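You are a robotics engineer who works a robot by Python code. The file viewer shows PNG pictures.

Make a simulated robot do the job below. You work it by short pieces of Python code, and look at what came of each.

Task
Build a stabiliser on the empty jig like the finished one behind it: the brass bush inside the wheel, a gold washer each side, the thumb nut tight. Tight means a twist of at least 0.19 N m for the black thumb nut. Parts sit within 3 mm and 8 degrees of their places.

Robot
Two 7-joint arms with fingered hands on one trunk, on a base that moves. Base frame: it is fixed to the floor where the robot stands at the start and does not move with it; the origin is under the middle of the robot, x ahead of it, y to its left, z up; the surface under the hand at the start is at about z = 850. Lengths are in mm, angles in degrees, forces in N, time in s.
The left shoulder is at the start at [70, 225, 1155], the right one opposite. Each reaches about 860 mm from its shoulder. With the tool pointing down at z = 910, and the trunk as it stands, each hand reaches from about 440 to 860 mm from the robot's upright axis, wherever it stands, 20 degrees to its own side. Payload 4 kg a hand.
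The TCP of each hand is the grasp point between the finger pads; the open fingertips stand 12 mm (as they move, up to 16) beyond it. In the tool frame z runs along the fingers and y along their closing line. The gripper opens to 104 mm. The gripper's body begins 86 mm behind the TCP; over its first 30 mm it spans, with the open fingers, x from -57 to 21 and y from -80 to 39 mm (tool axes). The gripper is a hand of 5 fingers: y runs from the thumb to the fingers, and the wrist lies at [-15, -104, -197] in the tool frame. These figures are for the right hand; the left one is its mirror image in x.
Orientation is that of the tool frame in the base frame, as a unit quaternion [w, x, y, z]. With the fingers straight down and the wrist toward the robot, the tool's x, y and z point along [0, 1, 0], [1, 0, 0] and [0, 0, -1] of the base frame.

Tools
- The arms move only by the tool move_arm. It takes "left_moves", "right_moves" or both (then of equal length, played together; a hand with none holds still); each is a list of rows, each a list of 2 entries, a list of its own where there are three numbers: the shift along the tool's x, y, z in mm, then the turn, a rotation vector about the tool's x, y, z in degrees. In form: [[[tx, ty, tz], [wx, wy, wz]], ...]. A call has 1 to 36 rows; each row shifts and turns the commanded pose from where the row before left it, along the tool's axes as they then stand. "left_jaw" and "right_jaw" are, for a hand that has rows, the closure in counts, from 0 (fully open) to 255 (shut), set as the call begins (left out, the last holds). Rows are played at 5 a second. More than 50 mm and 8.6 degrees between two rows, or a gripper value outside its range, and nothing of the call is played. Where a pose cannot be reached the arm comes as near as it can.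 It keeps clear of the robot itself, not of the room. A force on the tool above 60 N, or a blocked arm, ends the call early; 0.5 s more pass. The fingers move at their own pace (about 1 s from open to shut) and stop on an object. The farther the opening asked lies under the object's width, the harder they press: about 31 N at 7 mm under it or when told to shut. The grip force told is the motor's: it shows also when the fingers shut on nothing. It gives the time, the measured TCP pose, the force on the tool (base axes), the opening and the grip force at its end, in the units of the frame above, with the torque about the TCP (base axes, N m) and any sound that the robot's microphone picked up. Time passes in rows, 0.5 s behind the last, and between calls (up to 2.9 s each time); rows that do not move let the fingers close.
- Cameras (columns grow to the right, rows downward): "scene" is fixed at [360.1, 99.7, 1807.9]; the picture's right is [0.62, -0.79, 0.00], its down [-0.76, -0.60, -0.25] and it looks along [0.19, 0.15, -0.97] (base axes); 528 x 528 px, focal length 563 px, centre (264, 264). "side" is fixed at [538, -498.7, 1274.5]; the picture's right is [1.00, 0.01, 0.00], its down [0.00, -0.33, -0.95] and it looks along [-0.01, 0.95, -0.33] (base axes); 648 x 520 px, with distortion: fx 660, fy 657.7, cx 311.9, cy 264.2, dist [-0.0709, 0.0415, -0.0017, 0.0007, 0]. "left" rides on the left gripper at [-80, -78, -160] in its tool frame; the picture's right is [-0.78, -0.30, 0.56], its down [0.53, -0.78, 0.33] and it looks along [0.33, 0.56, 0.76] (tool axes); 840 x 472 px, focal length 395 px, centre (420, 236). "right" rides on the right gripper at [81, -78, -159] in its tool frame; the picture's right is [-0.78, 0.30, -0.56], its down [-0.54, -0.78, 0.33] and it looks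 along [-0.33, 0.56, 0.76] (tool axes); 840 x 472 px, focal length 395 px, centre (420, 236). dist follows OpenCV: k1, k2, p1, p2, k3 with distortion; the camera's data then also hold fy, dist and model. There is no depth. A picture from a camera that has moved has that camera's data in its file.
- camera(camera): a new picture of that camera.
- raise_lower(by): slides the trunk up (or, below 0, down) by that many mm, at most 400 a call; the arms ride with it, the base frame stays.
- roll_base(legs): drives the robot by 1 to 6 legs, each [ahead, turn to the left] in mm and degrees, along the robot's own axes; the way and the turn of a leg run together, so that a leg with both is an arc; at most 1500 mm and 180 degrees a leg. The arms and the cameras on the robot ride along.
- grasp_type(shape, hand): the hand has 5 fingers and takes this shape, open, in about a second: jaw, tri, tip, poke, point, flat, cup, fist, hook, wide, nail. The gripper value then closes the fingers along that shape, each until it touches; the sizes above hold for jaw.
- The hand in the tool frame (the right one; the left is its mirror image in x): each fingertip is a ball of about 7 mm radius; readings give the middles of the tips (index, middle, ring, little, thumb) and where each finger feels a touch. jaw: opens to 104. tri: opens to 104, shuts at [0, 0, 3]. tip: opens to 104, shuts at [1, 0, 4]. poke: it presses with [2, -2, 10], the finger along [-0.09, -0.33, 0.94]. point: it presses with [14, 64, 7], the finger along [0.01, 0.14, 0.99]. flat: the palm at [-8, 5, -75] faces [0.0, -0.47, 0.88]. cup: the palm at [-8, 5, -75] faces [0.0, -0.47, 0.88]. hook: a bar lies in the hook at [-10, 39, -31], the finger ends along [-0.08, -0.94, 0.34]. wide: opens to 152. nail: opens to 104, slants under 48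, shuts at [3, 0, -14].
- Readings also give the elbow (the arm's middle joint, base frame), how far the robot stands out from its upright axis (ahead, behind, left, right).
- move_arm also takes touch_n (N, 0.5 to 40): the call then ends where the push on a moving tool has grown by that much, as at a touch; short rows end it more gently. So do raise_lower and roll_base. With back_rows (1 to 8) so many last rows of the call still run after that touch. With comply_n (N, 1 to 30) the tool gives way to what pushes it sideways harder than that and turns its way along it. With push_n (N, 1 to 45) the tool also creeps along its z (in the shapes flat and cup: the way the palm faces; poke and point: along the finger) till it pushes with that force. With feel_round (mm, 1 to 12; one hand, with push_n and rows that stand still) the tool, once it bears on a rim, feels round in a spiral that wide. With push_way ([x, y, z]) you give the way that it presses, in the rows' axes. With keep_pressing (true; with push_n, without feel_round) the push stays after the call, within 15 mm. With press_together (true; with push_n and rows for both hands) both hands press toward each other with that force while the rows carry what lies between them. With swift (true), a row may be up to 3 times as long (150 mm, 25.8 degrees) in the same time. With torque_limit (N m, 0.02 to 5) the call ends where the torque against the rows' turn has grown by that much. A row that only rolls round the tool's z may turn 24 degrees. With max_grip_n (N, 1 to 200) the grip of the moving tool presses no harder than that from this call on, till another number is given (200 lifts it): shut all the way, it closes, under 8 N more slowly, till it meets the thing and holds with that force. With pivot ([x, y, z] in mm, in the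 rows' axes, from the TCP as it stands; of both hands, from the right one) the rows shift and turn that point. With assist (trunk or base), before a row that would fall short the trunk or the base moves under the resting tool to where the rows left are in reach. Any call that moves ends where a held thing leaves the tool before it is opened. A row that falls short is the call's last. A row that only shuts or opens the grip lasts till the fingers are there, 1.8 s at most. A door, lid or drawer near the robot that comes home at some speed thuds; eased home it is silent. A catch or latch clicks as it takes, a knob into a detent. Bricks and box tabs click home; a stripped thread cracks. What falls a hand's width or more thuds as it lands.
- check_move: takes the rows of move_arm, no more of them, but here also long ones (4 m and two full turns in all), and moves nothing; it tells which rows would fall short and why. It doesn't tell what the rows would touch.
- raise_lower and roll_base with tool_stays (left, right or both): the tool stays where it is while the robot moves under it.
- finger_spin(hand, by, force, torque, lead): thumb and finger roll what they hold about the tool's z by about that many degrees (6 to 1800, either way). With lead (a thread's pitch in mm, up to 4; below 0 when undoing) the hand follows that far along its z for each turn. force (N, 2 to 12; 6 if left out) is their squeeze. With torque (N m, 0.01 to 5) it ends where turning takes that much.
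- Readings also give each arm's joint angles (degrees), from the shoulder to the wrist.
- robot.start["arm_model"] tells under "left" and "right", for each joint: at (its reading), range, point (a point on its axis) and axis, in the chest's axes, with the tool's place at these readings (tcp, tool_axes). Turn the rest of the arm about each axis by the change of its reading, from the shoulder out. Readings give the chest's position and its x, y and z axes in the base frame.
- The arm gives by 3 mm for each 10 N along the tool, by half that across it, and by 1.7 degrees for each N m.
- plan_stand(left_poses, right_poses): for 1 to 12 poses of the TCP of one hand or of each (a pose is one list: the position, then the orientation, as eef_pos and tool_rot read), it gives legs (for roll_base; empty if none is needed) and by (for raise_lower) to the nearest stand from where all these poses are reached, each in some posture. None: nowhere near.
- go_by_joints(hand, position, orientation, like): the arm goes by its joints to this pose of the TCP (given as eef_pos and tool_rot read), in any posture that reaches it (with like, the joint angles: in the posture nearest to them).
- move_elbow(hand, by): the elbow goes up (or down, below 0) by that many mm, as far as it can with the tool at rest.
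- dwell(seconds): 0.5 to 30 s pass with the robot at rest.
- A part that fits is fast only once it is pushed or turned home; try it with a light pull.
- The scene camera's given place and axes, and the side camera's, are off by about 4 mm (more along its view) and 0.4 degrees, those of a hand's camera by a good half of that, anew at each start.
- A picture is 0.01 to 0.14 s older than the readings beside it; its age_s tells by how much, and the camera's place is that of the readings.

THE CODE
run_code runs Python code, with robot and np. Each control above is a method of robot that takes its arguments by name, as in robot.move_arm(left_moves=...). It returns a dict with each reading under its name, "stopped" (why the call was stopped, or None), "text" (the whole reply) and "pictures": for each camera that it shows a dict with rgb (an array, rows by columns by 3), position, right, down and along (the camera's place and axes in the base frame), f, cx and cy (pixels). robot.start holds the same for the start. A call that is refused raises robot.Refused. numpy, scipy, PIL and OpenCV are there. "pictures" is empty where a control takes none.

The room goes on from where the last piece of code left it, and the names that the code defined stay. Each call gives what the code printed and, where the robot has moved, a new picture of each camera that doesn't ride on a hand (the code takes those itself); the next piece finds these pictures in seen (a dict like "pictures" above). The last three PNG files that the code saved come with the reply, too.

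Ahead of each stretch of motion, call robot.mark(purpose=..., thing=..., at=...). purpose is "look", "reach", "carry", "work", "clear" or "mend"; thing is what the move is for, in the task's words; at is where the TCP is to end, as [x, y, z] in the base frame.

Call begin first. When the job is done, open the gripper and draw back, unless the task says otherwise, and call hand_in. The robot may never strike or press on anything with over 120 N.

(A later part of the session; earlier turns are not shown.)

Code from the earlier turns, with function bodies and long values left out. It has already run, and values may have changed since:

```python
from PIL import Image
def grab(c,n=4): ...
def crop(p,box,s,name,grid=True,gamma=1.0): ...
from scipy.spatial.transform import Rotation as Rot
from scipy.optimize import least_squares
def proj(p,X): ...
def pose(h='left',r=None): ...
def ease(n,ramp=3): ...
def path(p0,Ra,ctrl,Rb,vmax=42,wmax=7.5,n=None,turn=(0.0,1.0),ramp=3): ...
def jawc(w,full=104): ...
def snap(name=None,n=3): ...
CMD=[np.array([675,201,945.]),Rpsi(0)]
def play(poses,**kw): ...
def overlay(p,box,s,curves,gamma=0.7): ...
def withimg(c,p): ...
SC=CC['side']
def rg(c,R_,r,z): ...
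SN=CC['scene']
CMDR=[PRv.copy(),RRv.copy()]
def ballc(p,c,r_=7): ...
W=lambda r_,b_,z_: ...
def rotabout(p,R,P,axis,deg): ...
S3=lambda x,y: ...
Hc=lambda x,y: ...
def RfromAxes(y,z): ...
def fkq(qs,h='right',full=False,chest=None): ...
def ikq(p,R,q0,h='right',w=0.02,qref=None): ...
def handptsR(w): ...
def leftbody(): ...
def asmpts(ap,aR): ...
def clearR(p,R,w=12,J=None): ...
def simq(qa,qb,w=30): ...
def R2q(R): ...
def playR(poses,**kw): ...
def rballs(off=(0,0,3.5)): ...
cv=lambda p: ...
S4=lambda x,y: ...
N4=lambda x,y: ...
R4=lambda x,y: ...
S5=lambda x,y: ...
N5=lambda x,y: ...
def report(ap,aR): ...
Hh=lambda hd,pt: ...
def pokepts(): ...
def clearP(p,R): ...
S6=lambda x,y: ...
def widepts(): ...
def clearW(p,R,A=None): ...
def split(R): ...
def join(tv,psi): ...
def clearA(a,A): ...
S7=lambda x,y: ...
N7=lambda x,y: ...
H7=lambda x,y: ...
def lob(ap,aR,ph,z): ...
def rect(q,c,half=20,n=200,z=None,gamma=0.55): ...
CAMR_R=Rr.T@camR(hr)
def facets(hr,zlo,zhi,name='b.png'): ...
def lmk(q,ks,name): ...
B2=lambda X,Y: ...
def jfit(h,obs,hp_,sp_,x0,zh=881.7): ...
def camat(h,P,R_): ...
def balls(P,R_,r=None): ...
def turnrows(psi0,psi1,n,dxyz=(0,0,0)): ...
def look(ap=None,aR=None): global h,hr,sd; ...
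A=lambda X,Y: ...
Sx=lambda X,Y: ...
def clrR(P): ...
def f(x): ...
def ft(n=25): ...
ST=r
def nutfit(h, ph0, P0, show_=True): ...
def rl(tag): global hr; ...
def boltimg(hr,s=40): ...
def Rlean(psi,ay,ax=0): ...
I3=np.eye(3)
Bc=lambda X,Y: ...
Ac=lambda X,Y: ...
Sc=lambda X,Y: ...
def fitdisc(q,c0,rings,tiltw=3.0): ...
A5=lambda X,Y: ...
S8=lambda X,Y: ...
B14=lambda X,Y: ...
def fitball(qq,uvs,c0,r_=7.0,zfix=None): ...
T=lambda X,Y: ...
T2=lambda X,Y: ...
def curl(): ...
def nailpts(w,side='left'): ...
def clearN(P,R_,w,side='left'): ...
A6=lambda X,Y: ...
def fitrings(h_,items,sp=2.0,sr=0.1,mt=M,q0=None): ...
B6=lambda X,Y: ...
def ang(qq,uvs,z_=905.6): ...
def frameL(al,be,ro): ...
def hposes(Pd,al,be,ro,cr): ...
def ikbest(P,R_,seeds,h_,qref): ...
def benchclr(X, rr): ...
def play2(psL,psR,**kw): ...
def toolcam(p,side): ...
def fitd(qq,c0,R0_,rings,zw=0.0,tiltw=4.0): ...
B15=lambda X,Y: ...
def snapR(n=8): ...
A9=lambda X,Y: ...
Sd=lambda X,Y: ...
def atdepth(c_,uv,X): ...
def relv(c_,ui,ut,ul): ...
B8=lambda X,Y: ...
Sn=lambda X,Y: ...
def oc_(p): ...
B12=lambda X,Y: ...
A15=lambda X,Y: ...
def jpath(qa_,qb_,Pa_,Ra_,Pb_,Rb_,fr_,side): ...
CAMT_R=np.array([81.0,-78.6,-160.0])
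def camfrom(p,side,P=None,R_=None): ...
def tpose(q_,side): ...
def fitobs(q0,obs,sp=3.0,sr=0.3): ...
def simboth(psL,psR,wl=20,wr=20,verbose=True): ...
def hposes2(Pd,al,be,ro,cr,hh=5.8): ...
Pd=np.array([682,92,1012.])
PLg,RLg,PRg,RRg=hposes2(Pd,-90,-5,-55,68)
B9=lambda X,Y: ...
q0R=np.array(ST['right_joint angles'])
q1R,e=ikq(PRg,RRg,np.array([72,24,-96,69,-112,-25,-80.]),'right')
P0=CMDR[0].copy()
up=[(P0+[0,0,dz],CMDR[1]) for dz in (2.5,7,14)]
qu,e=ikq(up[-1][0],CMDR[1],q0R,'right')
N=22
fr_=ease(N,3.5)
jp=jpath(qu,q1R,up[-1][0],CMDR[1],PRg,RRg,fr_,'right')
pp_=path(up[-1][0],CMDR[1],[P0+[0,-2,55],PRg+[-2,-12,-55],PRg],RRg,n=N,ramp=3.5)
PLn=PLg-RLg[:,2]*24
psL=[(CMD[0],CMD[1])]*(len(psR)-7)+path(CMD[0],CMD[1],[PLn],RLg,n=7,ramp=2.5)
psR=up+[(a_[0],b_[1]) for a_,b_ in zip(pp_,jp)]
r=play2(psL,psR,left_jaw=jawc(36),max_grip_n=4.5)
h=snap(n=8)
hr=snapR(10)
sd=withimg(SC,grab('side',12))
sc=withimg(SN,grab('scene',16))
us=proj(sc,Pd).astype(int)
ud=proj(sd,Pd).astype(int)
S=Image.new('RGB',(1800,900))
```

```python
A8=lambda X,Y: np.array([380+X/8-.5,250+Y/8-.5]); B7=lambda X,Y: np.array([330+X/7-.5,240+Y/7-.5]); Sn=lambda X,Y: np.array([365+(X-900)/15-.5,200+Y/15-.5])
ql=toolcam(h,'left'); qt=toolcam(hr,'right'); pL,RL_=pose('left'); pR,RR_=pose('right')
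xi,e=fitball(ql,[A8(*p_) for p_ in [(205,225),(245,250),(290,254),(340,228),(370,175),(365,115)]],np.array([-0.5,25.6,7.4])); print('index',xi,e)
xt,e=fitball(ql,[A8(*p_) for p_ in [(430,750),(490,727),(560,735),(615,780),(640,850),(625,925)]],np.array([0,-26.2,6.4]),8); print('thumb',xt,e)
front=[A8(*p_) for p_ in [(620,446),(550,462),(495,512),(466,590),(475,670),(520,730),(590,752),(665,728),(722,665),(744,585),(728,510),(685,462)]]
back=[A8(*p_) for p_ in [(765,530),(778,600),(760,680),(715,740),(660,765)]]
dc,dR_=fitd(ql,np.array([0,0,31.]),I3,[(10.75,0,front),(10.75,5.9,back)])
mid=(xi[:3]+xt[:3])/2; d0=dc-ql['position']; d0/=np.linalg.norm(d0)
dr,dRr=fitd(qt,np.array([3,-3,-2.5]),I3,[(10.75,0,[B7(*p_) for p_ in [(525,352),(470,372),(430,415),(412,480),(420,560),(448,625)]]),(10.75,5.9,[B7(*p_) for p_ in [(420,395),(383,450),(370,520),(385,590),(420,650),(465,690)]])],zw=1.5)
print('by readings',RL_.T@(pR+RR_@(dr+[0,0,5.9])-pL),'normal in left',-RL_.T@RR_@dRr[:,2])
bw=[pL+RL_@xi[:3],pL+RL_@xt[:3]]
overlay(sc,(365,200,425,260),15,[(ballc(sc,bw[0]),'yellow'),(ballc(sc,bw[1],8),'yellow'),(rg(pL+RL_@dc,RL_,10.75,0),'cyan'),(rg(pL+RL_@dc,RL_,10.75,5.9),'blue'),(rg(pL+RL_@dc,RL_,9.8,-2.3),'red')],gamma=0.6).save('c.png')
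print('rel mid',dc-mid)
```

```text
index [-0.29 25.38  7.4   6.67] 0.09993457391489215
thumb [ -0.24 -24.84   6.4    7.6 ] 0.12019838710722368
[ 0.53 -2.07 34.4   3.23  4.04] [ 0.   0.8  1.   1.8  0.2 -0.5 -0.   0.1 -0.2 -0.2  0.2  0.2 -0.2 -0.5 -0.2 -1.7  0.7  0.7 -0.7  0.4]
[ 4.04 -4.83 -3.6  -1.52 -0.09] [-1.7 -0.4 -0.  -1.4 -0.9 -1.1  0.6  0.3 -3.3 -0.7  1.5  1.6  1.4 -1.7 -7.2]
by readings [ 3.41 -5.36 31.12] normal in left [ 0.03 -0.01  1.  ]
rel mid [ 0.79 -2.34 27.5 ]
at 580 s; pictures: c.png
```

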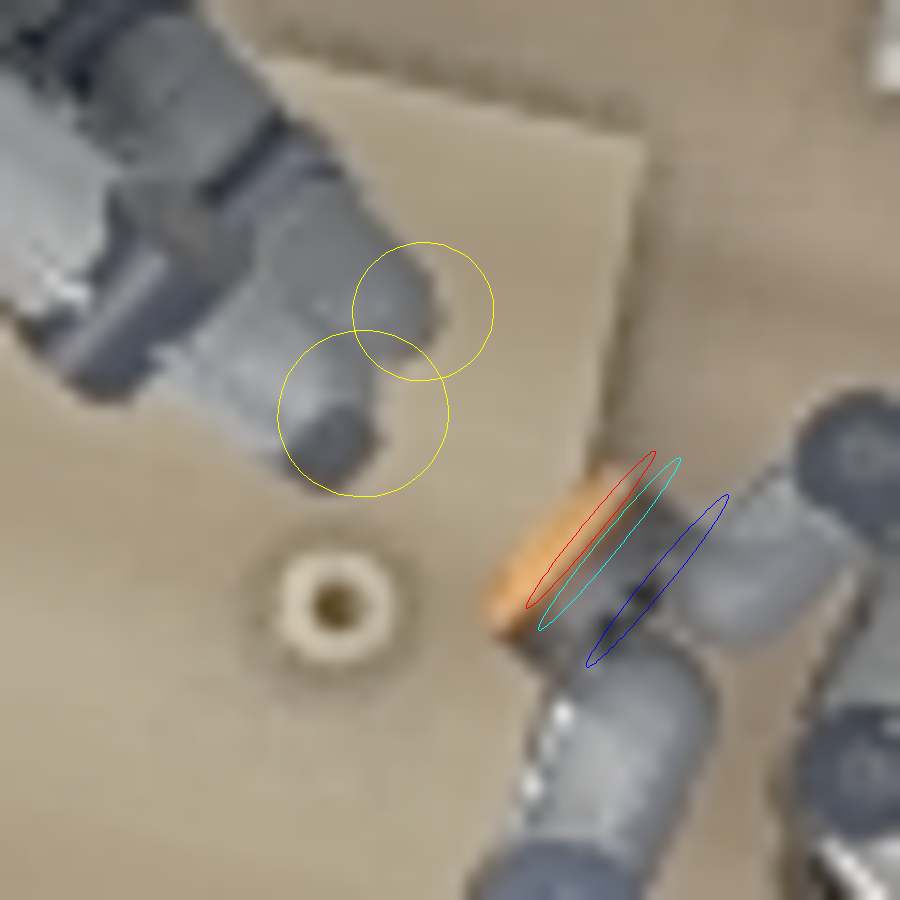

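```python
dv=np.array([2.3,-0.7,31.3]); Pn_=CMD[0]+CMD[1]@dv
ps=path(CMD[0],CMD[1],[CMD[0]+CMD[1]@np.array([2.3,-0.7,10]),Pn_],CMD[1],n=9,ramp=2)
robot.mark(purpose='mend',thing='orange reflector',at=[float(v) for v in Pn_])
r=play(ps,left_jaw=jawc(31),touch_n=2.0); print(r['right_grip_force'],r.get('right_touch'))
h=snap(n=8); hr=snapR(10); sd=withimg(SC,grab('side',12)); sc=withimg(SN,grab('scene',24))
crop(h,(380,250,500,380),8,'a.png',gamma=0.5)
crop(hr,(330,240,470,380),7,'b.png',gamma=0.6)
S=Image.new('RGB',(1800,900)); S.paste(crop(sd,(435,292,495,352),15,'c.png',gamma=0.6),(0,0)); S.paste(crop(sc,(380,215,425,260),20,'c.png',gamma=0.6),(900,0)); S.save('c.png')
```

```text
t 582.2 stop None | pos [ 680.3   98.  1009.9] rpy [-81.67  54.53   6.88] F [0.7, -0.2, 0.3] T [-0.02, 0.01, 0.02] w 29.2 gf 0.0
    left_fingertips: [[0.5, 22.5, 3.9], [8.9, -4.2, -47.2], [25.1, -7.4, -55.8], [36.8, -9.0, -62.0], [0.2, -22.5, 2.8]]
    left joints allow a turn about the tool's z of: [120.0, -50.0]
   cmd [ 679.58   97.87 1011.43] fk [ 679.76   96.82 1010.9 ]
2.8 [[1.8, 0.1, -8.1], None, None, None, [1.7, -4.8, -7.7]]
at 582 s; pictures: scene, side, a.png, b.png, c.png
```

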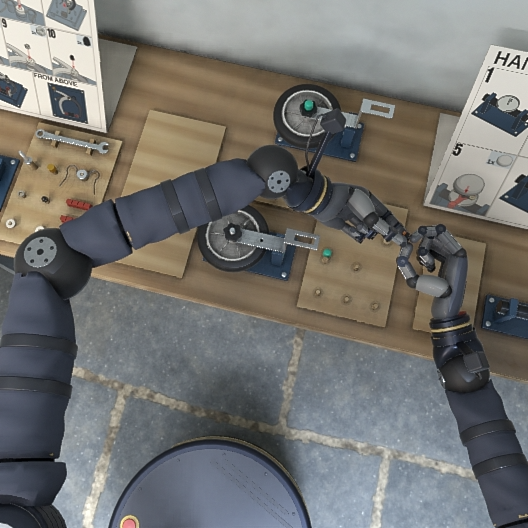

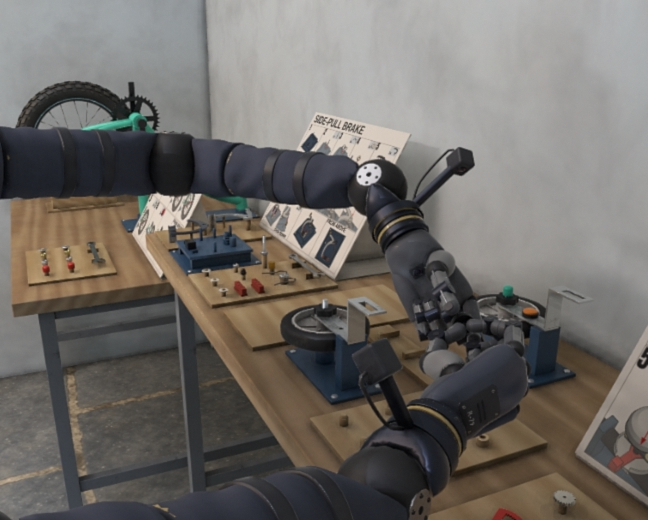

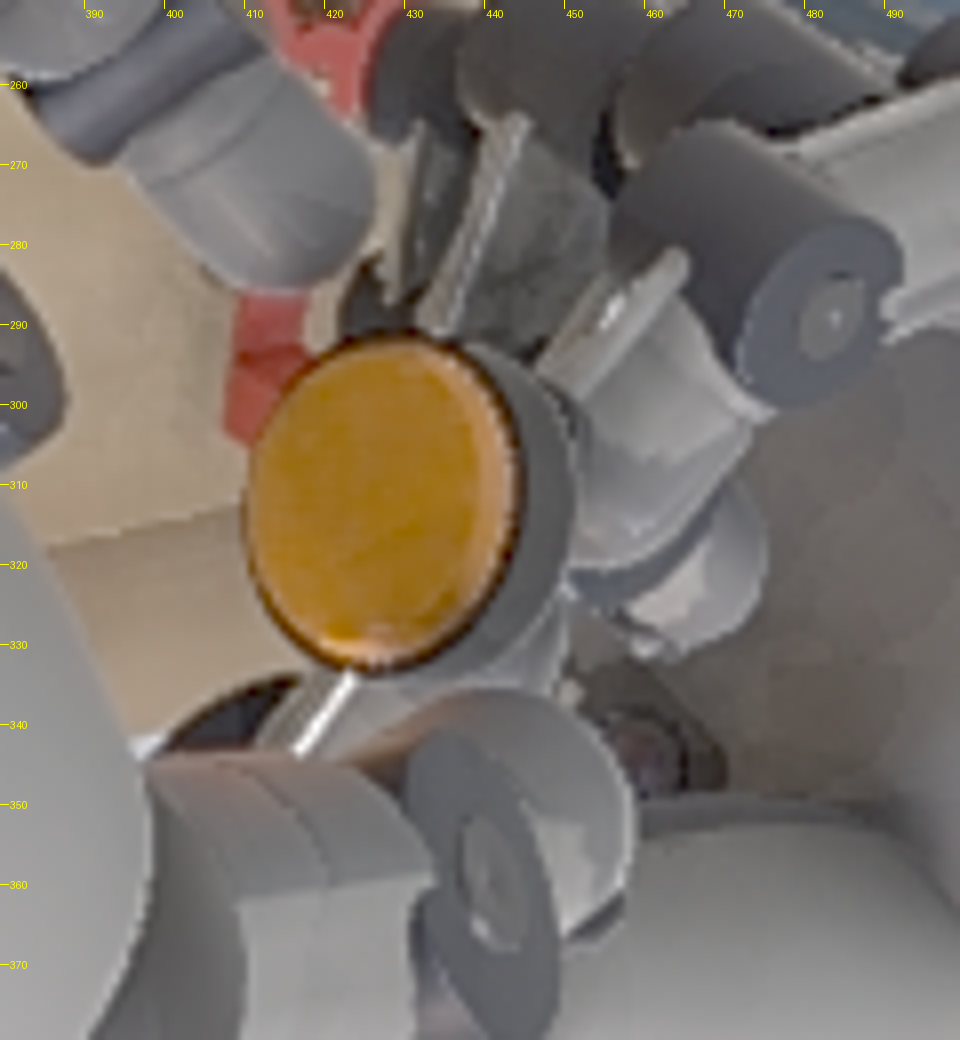

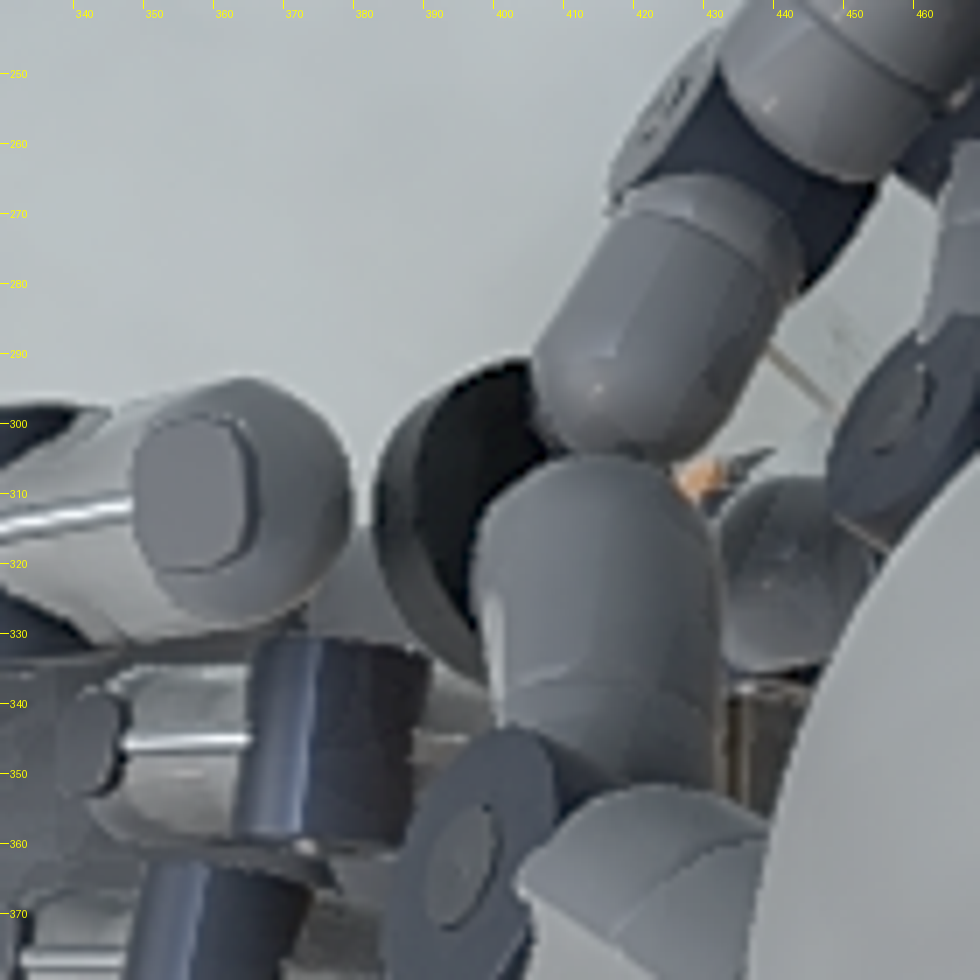

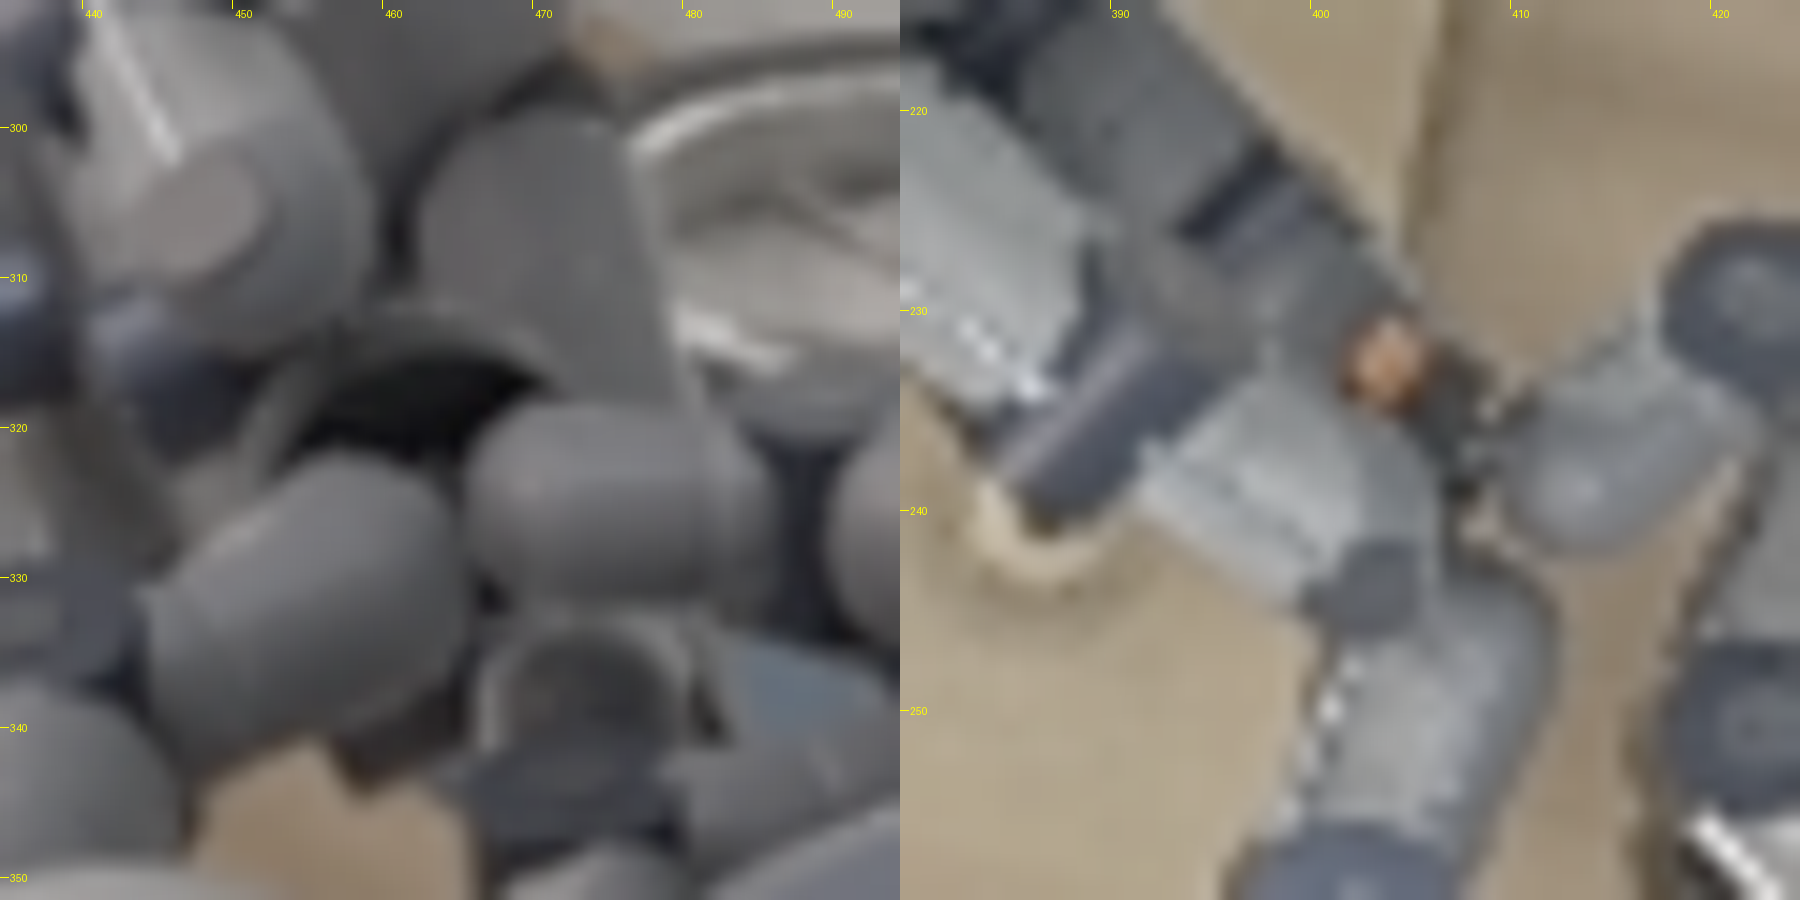

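```python
ql=toolcam(h,'left'); qt=toolcam(hr,'right'); pL,RL_=pose('left'); pR,RR_=pose('right')
xi,e=fitball(ql,[A8(*p_) for p_ in [(205,265),(245,288),(295,290),(345,262),(373,205),(368,148)]],np.array([-0.5,22.6,7.4])); print('index',xi,e)
xt,e=fitball(ql,[A8(*p_) for p_ in [(420,712),(480,688),(555,697),(610,742),(637,812),(625,885)]],np.array([0,-22.2,6.4]),8); print('thumb',xt,e)
front=[A8(*p_) for p_ in [(400,329),(330,345),(275,400),(243,480),(246,570),(285,640),(355,676),(430,665),(490,610),(522,530),(522,440),(480,360)]]
back=[A8(*p_) for p_ in [(520,360),(562,420),(578,500),(560,590),(510,655),(450,680)]]
dc,dR_=fitd(ql,np.array([0,0,7.]),I3,[(10.75,0,front),(10.75,5.9,back)],zw=2)
mid=(xi[:3]+xt[:3])/2; d0=dc-ql['position']; d0/=np.linalg.norm(d0)
dr,dRr=fitd(qt,np.array([3,-3,-2.5]),I3,[(10.75,0,[B7(*p_) for p_ in [(525,357),(470,375),(430,420),(413,485),(420,560),(448,620)]]),(10.75,5.9,[B7(*p_) for p_ in [(420,400),(385,455),(372,520),(385,585),(420,645),(465,682)]])],zw=2,tiltw=3)
RRL=RL_.T@RR_
ct=RR_.T@(pL+RL_@xt[:3]-pR); ci=RR_.T@(pL+RL_@xi[:3]-pR)
rt,e=fitball(qt,[B7(*p_) for p_ in [(245,378),(305,400),(342,450),(353,505),(335,565),(290,608),(230,623)]],ct,7.7); print(rt,e)
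ri,e=fitball(qt,[B7(*p_) for p_ in [(820,478),(770,483),(732,512),(718,560),(725,630),(760,668),(810,668)]],ci,6.8); print(ri,e)
drf=dr+dRr[:,2]*5.9
A_=4*(I3-np.outer(d0,d0)); b_=A_@dc; L_=[(dc,d0)]
for rb_,lb_ in ((rt,xt),(ri,xi)):
    v_=RRL@(drf-rb_[:3])+lb_[:3]; d_=RRL@(rb_[:3]-qt['position']); d_/=np.linalg.norm(d_); Mx=I3-np.outer(d_,d_); A_=A_+Mx; b_=b_+Mx@v_; L_.append((v_,d_))
Xs=np.linalg.solve(A_,b_); print('base front in left tool',Xs,'rel mid',Xs-mid,[np.round((I3-np.outer(d_,d_))@(v_-Xs),2) for v_,d_ in L_])
```

```text
index [ 0.61 23.18  7.4   6.88] 0.08109380705657365
thumb [ -0.52 -22.82   6.4    7.9 ] 0.07283435532985738
[-0.41 -1.4   5.38 -3.11 -2.23] [-3.2 -0.8 -0.6  0.8 -0.4  0.2 -0.3 -1.  -0.9 -0.2 -0.7  0.3  1.2  0.3 -1.  -3.5 -0.9  0.  -0.7 -0.7  1.1]
[ 3.44 -4.46 -2.73 -1.88 -1.3 ] [-0.5 -0.6 -0.4 -0.3 -1.3 -1.   0.7  0.1 -1.6 -1.   1.5  1.1  1.3 -0.4 -3.1]
[ 25.06 -15.01  -3.08   7.58] 0.10040224922316376
[-16.48   0.96  -3.95   6.77] 0.44956594732840216
base front in left tool [-0.53 -1.33  5.51] rel mid [-0.57 -1.51 -1.39] [array([ 0.16, -0.04, -0.06]), array([-0.61,  0.06,  0.18]), array([-0.01,  0.08,  0.07])]
at 582 s; pictures: none, as the robot has not moved
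```

```python
Pn_=CMD[0]+CMD[1]@np.array([-0.6,-1.9,-0.6])
r=play([(Pn_,CMD[1])]*2,touch_n=2.0)
r=play([(Pn_,CMD[1])]*6,left_jaw=jawc(8),max_grip_n=6); print(r['right_grip_force'],r.get('right_touch'),r.get('right_mean force'))
h=snap(n=8); hr=snapR(10)
crop(h,(380,250,500,380),8,'a.png',gamma=0.5)
crop(hr,(330,240,470,380),7,'b.png',gamma=0.6)
```

```text
t 582.9 stop None | pos [ 679.    98.4 1012.4] rpy [-81.56  54.46   6.74] F [0.6, 0.4, 0.9] T [0.01, 0.0, -0.03] w 29.2 gf 0.1
    left_fingertips: [[0.5, 22.5, 3.9], [8.9, -4.2, -47.2], [25.1, -7.4, -55.8], [36.8, -9.0, -62.0], [0.2, -22.5, 2.8]]
    left joints allow a turn about the tool's z of: [120.0, -50.0]
   cmd [ 678.99   98.3  1013.37] fk [ 679.03   96.75 1013.48]
t 584.9 stop None | pos [ 679.1   98.3 1012.2] rpy [-81.44  54.61   6.69] F [0.4, 0.2, -1.0] T [-0.05, 0.0, 0.02] w 16.2 gf 6.4
    left_mean force: [0.08, 0.25, 0.0]
    left_fingertips: [[-0.3, 16.6, 4.4], [7.3, -4.1, -57.9], [25.5, -6.1, -64.1], [35.4, -5.9, -70.1], [0.2, -16.6, 2.9]]
    left_touch: [[-0.1, 10.7, 3.4], -, -, -, [-0.2, -11.0, 2.9]]
    left joints allow a turn about the tool's z of: [120.0, -50.0]
   cmd [ 678.99   98.3  1013.37] fk [ 678.88   96.65 1012.35]
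3.4 [[2.0, -0.3, -8.2], None, None, None, [1.5, -5.1, -8.0]] [-0.12, 0.22, 0.18]
at 585 s; pictures: scene, side, a.png, b.png
```

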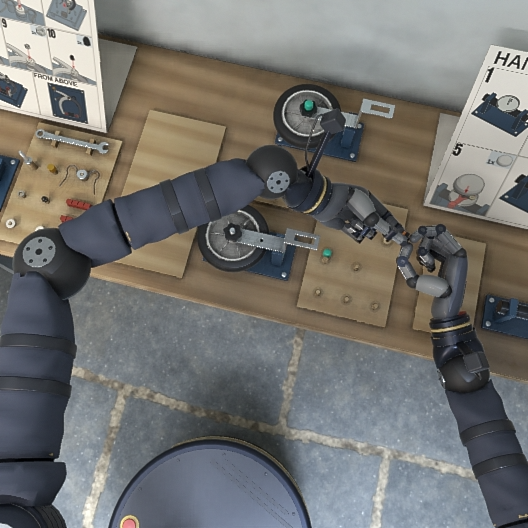

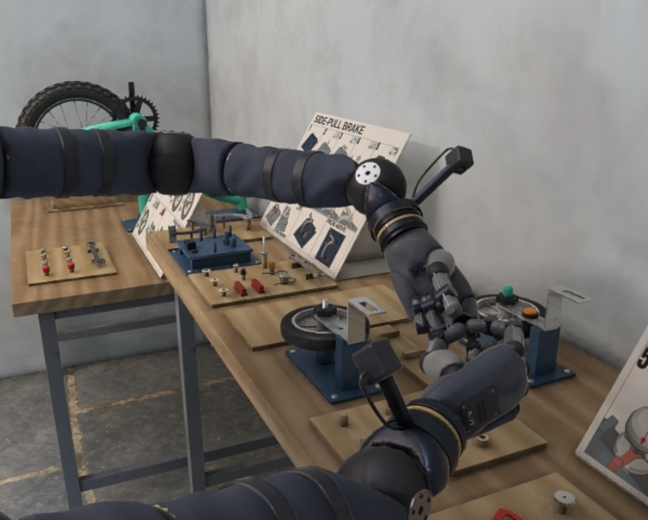

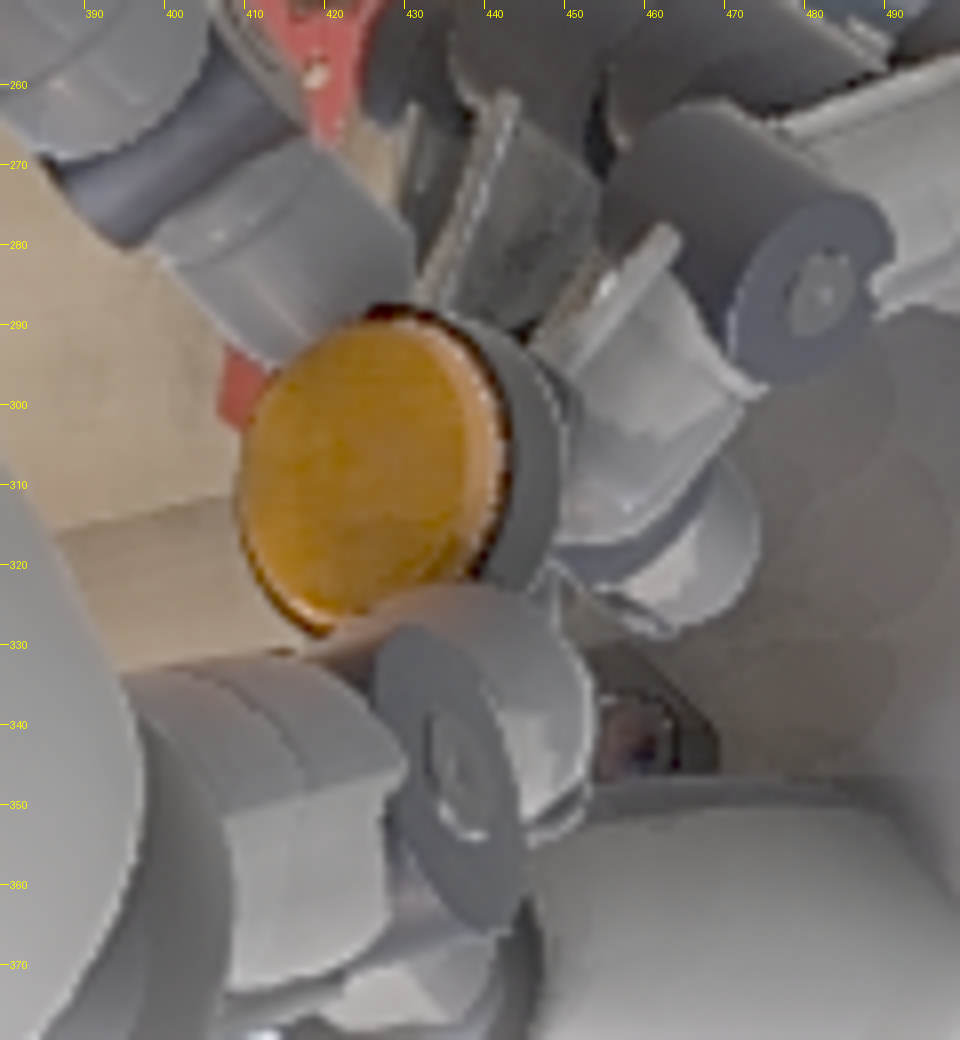

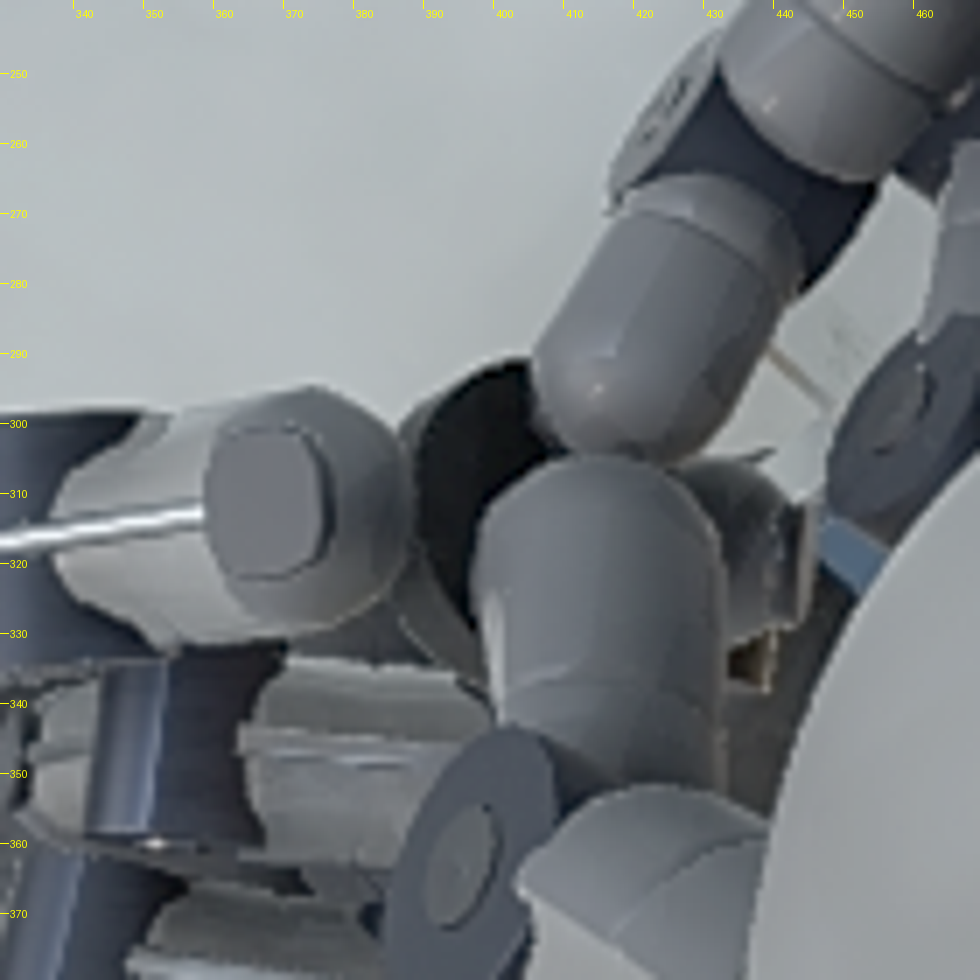

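```python
nR=CMDR[1][:,2]; P0=CMDR[0].copy()
robot.mark(purpose='clear',thing='orange reflector',at=[500.,-140.,1000.])
ps=[(P0,CMDR[1]),(P0-nR*1.5,CMDR[1])]+path(P0-nR*1.5,CMDR[1],[P0-nR*42],CMDR[1],n=5,ramp=2)
r=playR(ps,right_jaw=jawc(34)); print(r['left_grip_width'],r['left_grip_force'],r.get('left_touch'))
h=snap(n=10); hr=snapR(12); sd=withimg(SC,grab('side',16)); sc=withimg(SN,grab('scene',16))
crop(h,(395,275,460,345),14,'a.png',gamma=0.45)
crop(hr,(325,295,400,365),14,'b.png',gamma=0.45)
S=Image.new('RGB',(1800,900)); S.paste(crop(sd,(440,297,485,342),20,'c.png',gamma=0.5),(0,0)); S.paste(crop(sc,(380,215,425,260),20,'c.png',gamma=0.6),(900,0)); S.save('c.png')
```

```text
t 587.5 stop None | pos [ 681.6   52.6 1007.3] rpy [ 94.96 -13.33  -1.45] F [-0.6, 0.4, 0.1] T [0.0, -0.01, 0.0] w 33.8 gf 0.0
    right_fingertips: [[2.6, 23.6, -14.1], [-9.6, -4.0, -46.6], [-25.2, -7.0, -54.6], [-35.9, -7.8, -61.4], [1.7, -25.3, -15.0]]
    right joints allow a turn about the tool's z of: [120.0, -50.0]
   cmdR [ 684.86   53.   1006.88] left F [0.7, 0.3, -0.9] None
16.1 6.1 [[-0.1, 11.2, 3.4], None, None, None, [0.0, -11.3, 2.7]]
at 588 s; pictures: scene, side, a.png, b.png, c.png
```

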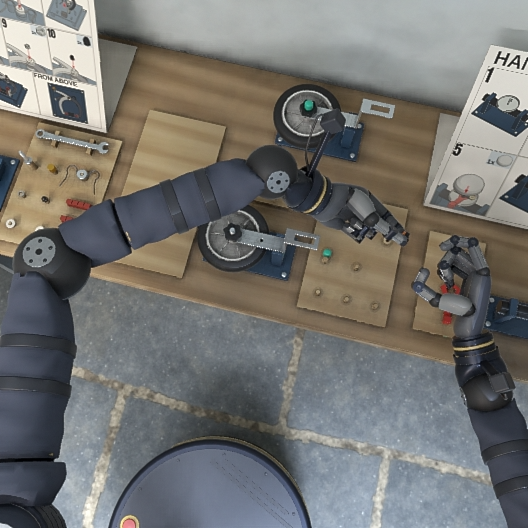

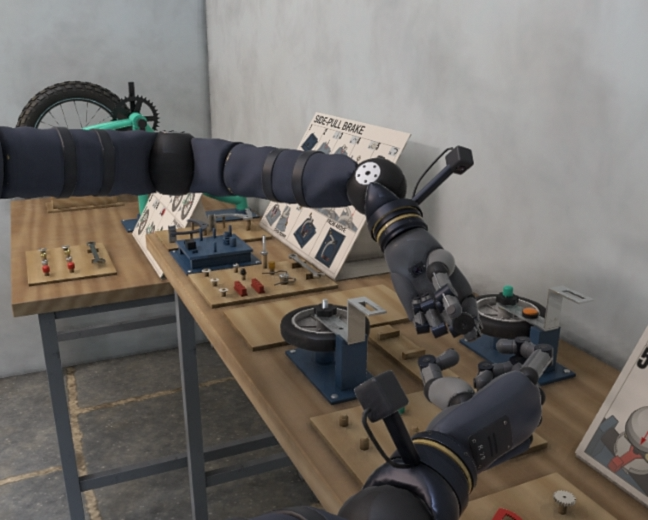

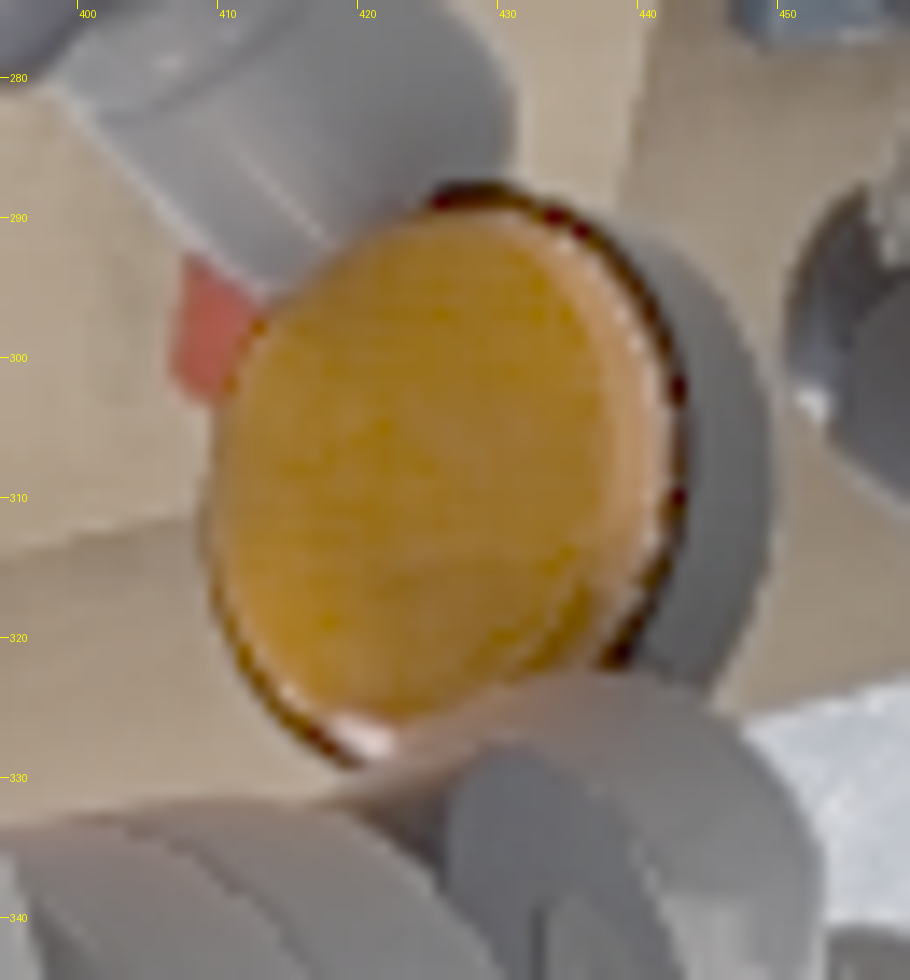

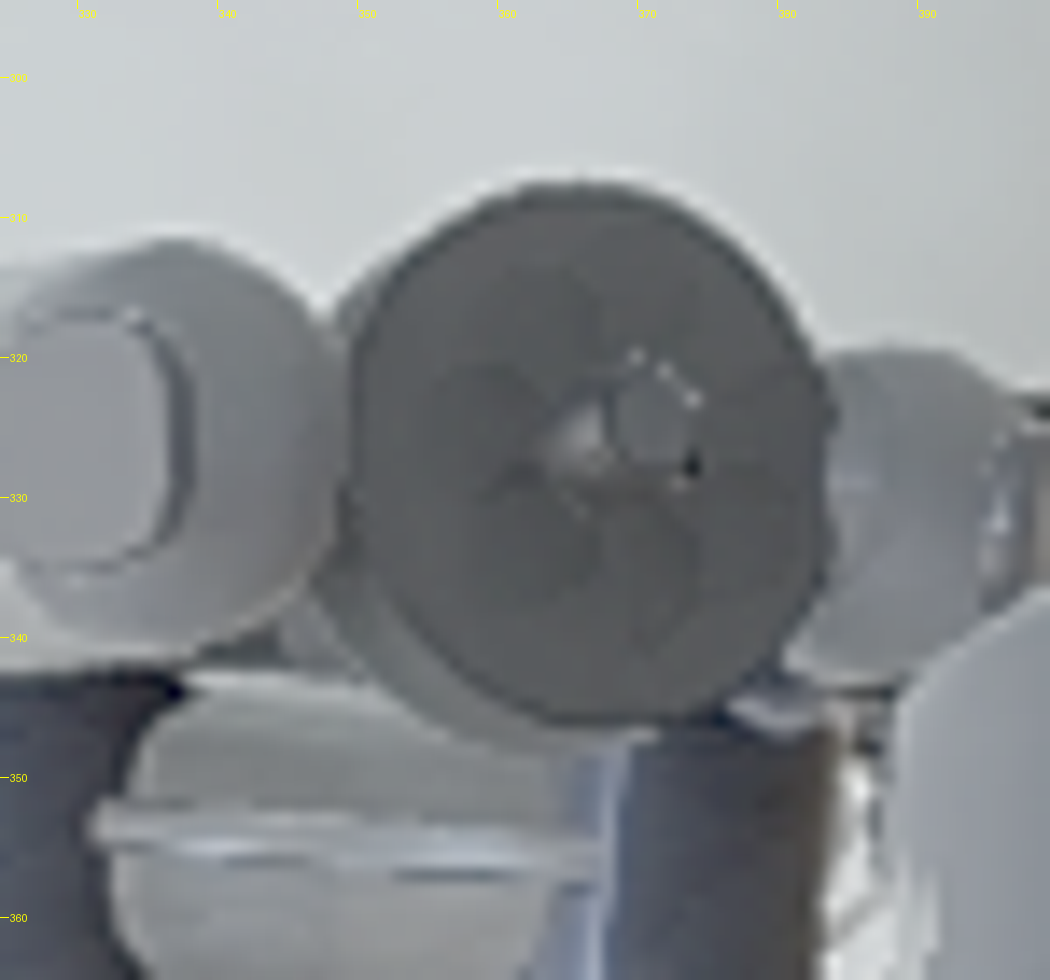

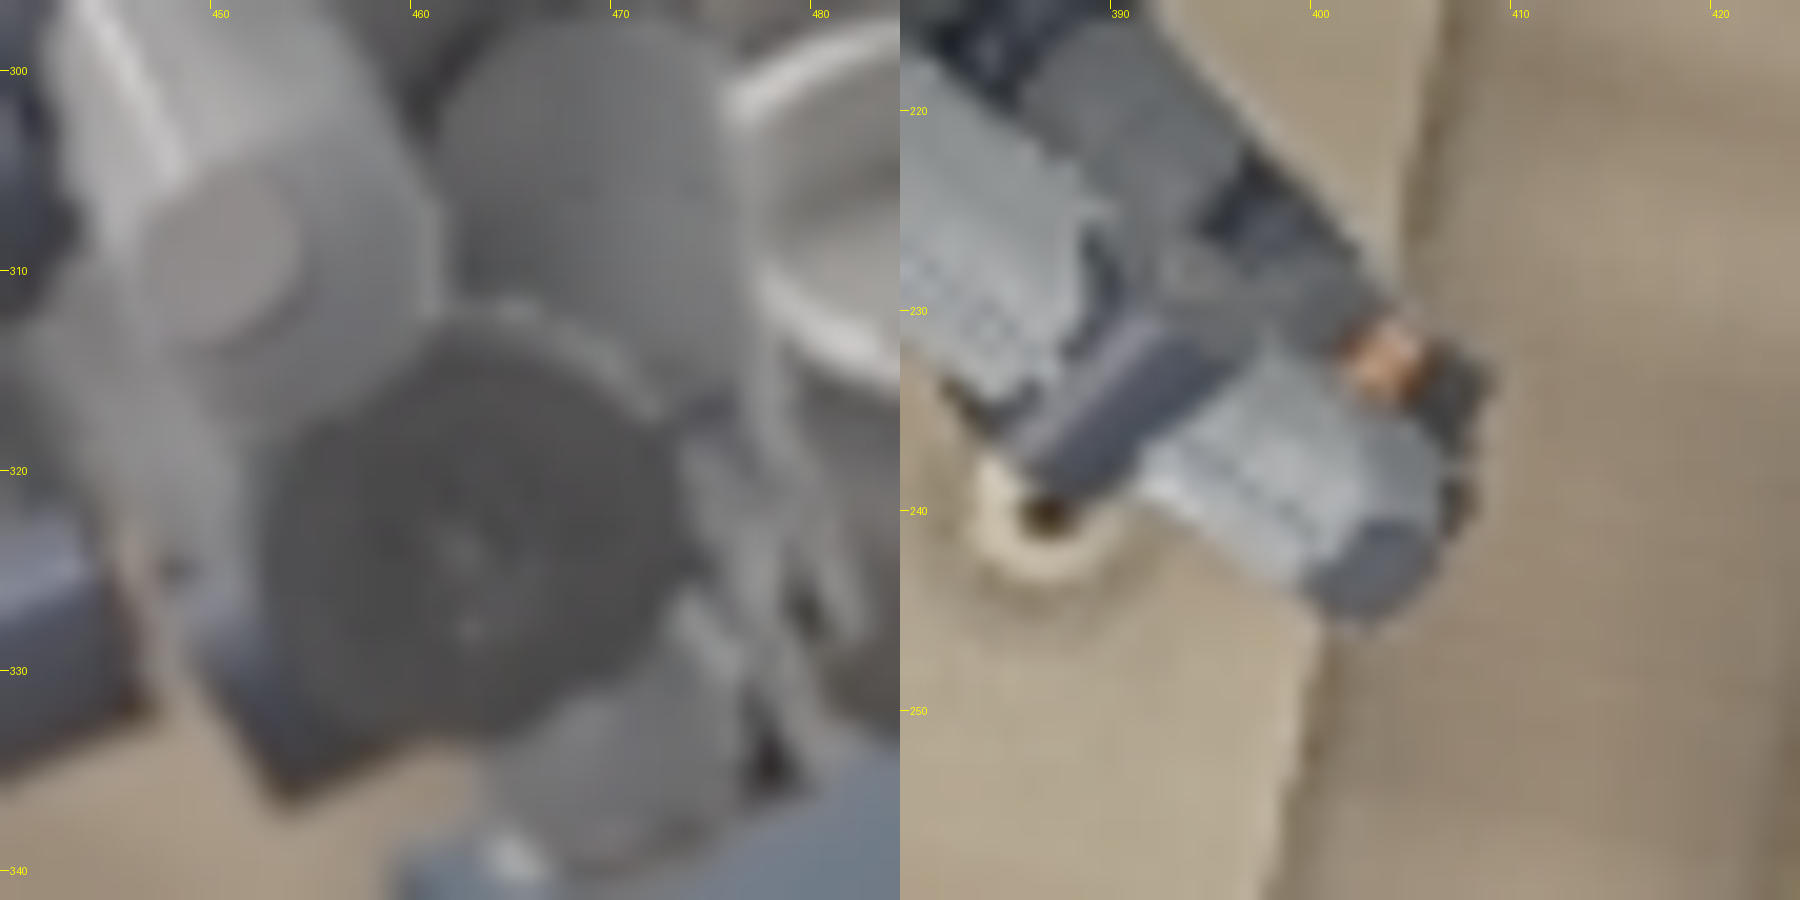

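```python
A14=lambda X,Y: np.array([395+X/14-.5,275+Y/14-.5]); B14=lambda X,Y: np.array([325+X/14-.5,295+Y/14-.5])
ql=toolcam(h,'left'); pL,RL_=pose('left'); pR,RR_=pose('right')
qrl=dict(hr); qrl['position']=RL_.T@(pR+RR_@CAMT_R-pL); qrl['right'],qrl['down'],qrl['along']=(RL_.T@RR_@CAMR_R).T
Lfront=[A14(*p_) for p_ in [(480,180),(560,200),(625,255),(670,335),(692,430),(688,520),(665,600),(630,665),(350,768),(290,725),(238,660),(208,580),(202,500)]]
Lback=[A14(*p_) for p_ in [(650,228),(715,280),(757,365),(775,460),(768,560),(745,640),(715,690)]]
Llens=[A14(*p_) for p_ in [(540,260),(585,330),(605,420),(602,500)]]
Rback=[B14(*p_) for p_ in [(580,180),(490,198),(410,255),(362,335),(350,430),(360,530),(400,615),(470,688),(560,727),(650,728),(735,700),(800,630),(832,540),(835,430),(800,320),(740,238),(660,190)]]
Rfront=[B14(*p_) for p_ in [(335,315),(320,605),(370,680),(440,735),(520,757)]]
Rtip=[B14(*p_) for p_ in [(640,362),(675,378),(698,415),(696,455),(665,470),(630,452),(614,415)]]
th_=np.radians(np.arange(0,360,1.0))
def ringres(qq,c,Rd,r_,z_,uvs,sg=0.25):
    P=proj(qq,c+np.stack([r_*np.cos(th_),r_*np.sin(th_),np.full(360,z_)],1)@Rd.T); out=[]
    for uv in uvs:
        d=np.linalg.norm(P-uv,axis=1); i=d.argmin(); t=P[(i+1)%360]-P[i-1]; t/=np.linalg.norm(t); out.append((t[0]*(uv-P[i])[1]-t[1]*(uv-P[i])[0])/sg)
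    return out
def f(x):
    c=x[:3]; Rd=Rot.from_rotvec(np.radians([x[3],x[4],0])).as_matrix(); q2=dict(qrl); q2['position']=qrl['position']+x[5:8]; R_,T_,L_,rt_=x[8:12]
    return np.r_[(c[2]-12.0)/0.3,x[5:8]/4,(R_-10.8)/0.2,(T_-5.9)/0.3,(L_-4.3)/0.5,(rt_-1.7)/0.3,
      ringres(ql,c,Rd,R_,-T_,Lfront),ringres(ql,c,Rd,R_,0,Lback),ringres(q2,c,Rd,R_,0,Rback),ringres(q2,c,Rd,R_,-T_,Rfront),ringres(q2,c,Rd,rt_,L_,Rtip,0.4)]
s=least_squares(f,np.r_[-0.2,-0.2,12,0.01,0.01,0.1,0.1,0.1,10.8,5.9,4.3,1.7],loss='soft_l1'); x=s.x; print(np.round(x,2),np.round(s.fun,1))
DB=x[:3].copy(); DBR=Rot.from_rotvec(np.radians([x[3],x[4],0])).as_matrix(); PINT=DB+DBR[:,2]*x[10]; print('pin tip',PINT)
q2=dict(qrl); q2['position']=qrl['position']+x[5:8]
overlay(ql,(395,275,460,345),14,[(rg(DB,DBR,x[8],0),'blue'),(rg(DB,DBR,x[8],-x[9]),'cyan'),(rg(DB,DBR,9.7,-8.2),'red')],gamma=0.45).save('a.png')
overlay(q2,(325,295,400,365),14,[(rg(DB,DBR,x[8],0),'blue'),(rg(DB,DBR,x[8],-x[9]),'cyan'),(rg(DB,DBR,x[11],x[10]),'yellow'),(rg(DB,DBR,2.6,0),'red')],gamma=0.45).save('b.png')
h_grip=h
```

```text
[-0.25  1.11 11.99 -1.41 -3.37 -1.93  5.33  2.31 10.81  5.54  4.62  1.88] [-0.  -0.5  1.3  0.6  0.  -1.2  0.6  0.6  0.1 -0.1  0.6  0.9  0.2 -0.2 -0.4 -0.4  0.6  1.3  0.2 -0.6 -0.6 -0.6 -0.8  0.8  0.9  0.4 -1.  -1.  -0.8
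 -0.9 -0.1  0.7 -0.5  1.   1.2  1.1  0.  -0.9  0.8  0.3 -0.7 -0.6  0.2  1.5  1.1 -2.1 -0.8 -0.2  0.4 -0.3  2.7  0.3 -0.5  0.1 -0.6 -0.6  0.4]
pin tip [-0.53  1.23 16.6 ]
at 588 s; pictures: a.png, b.png
```

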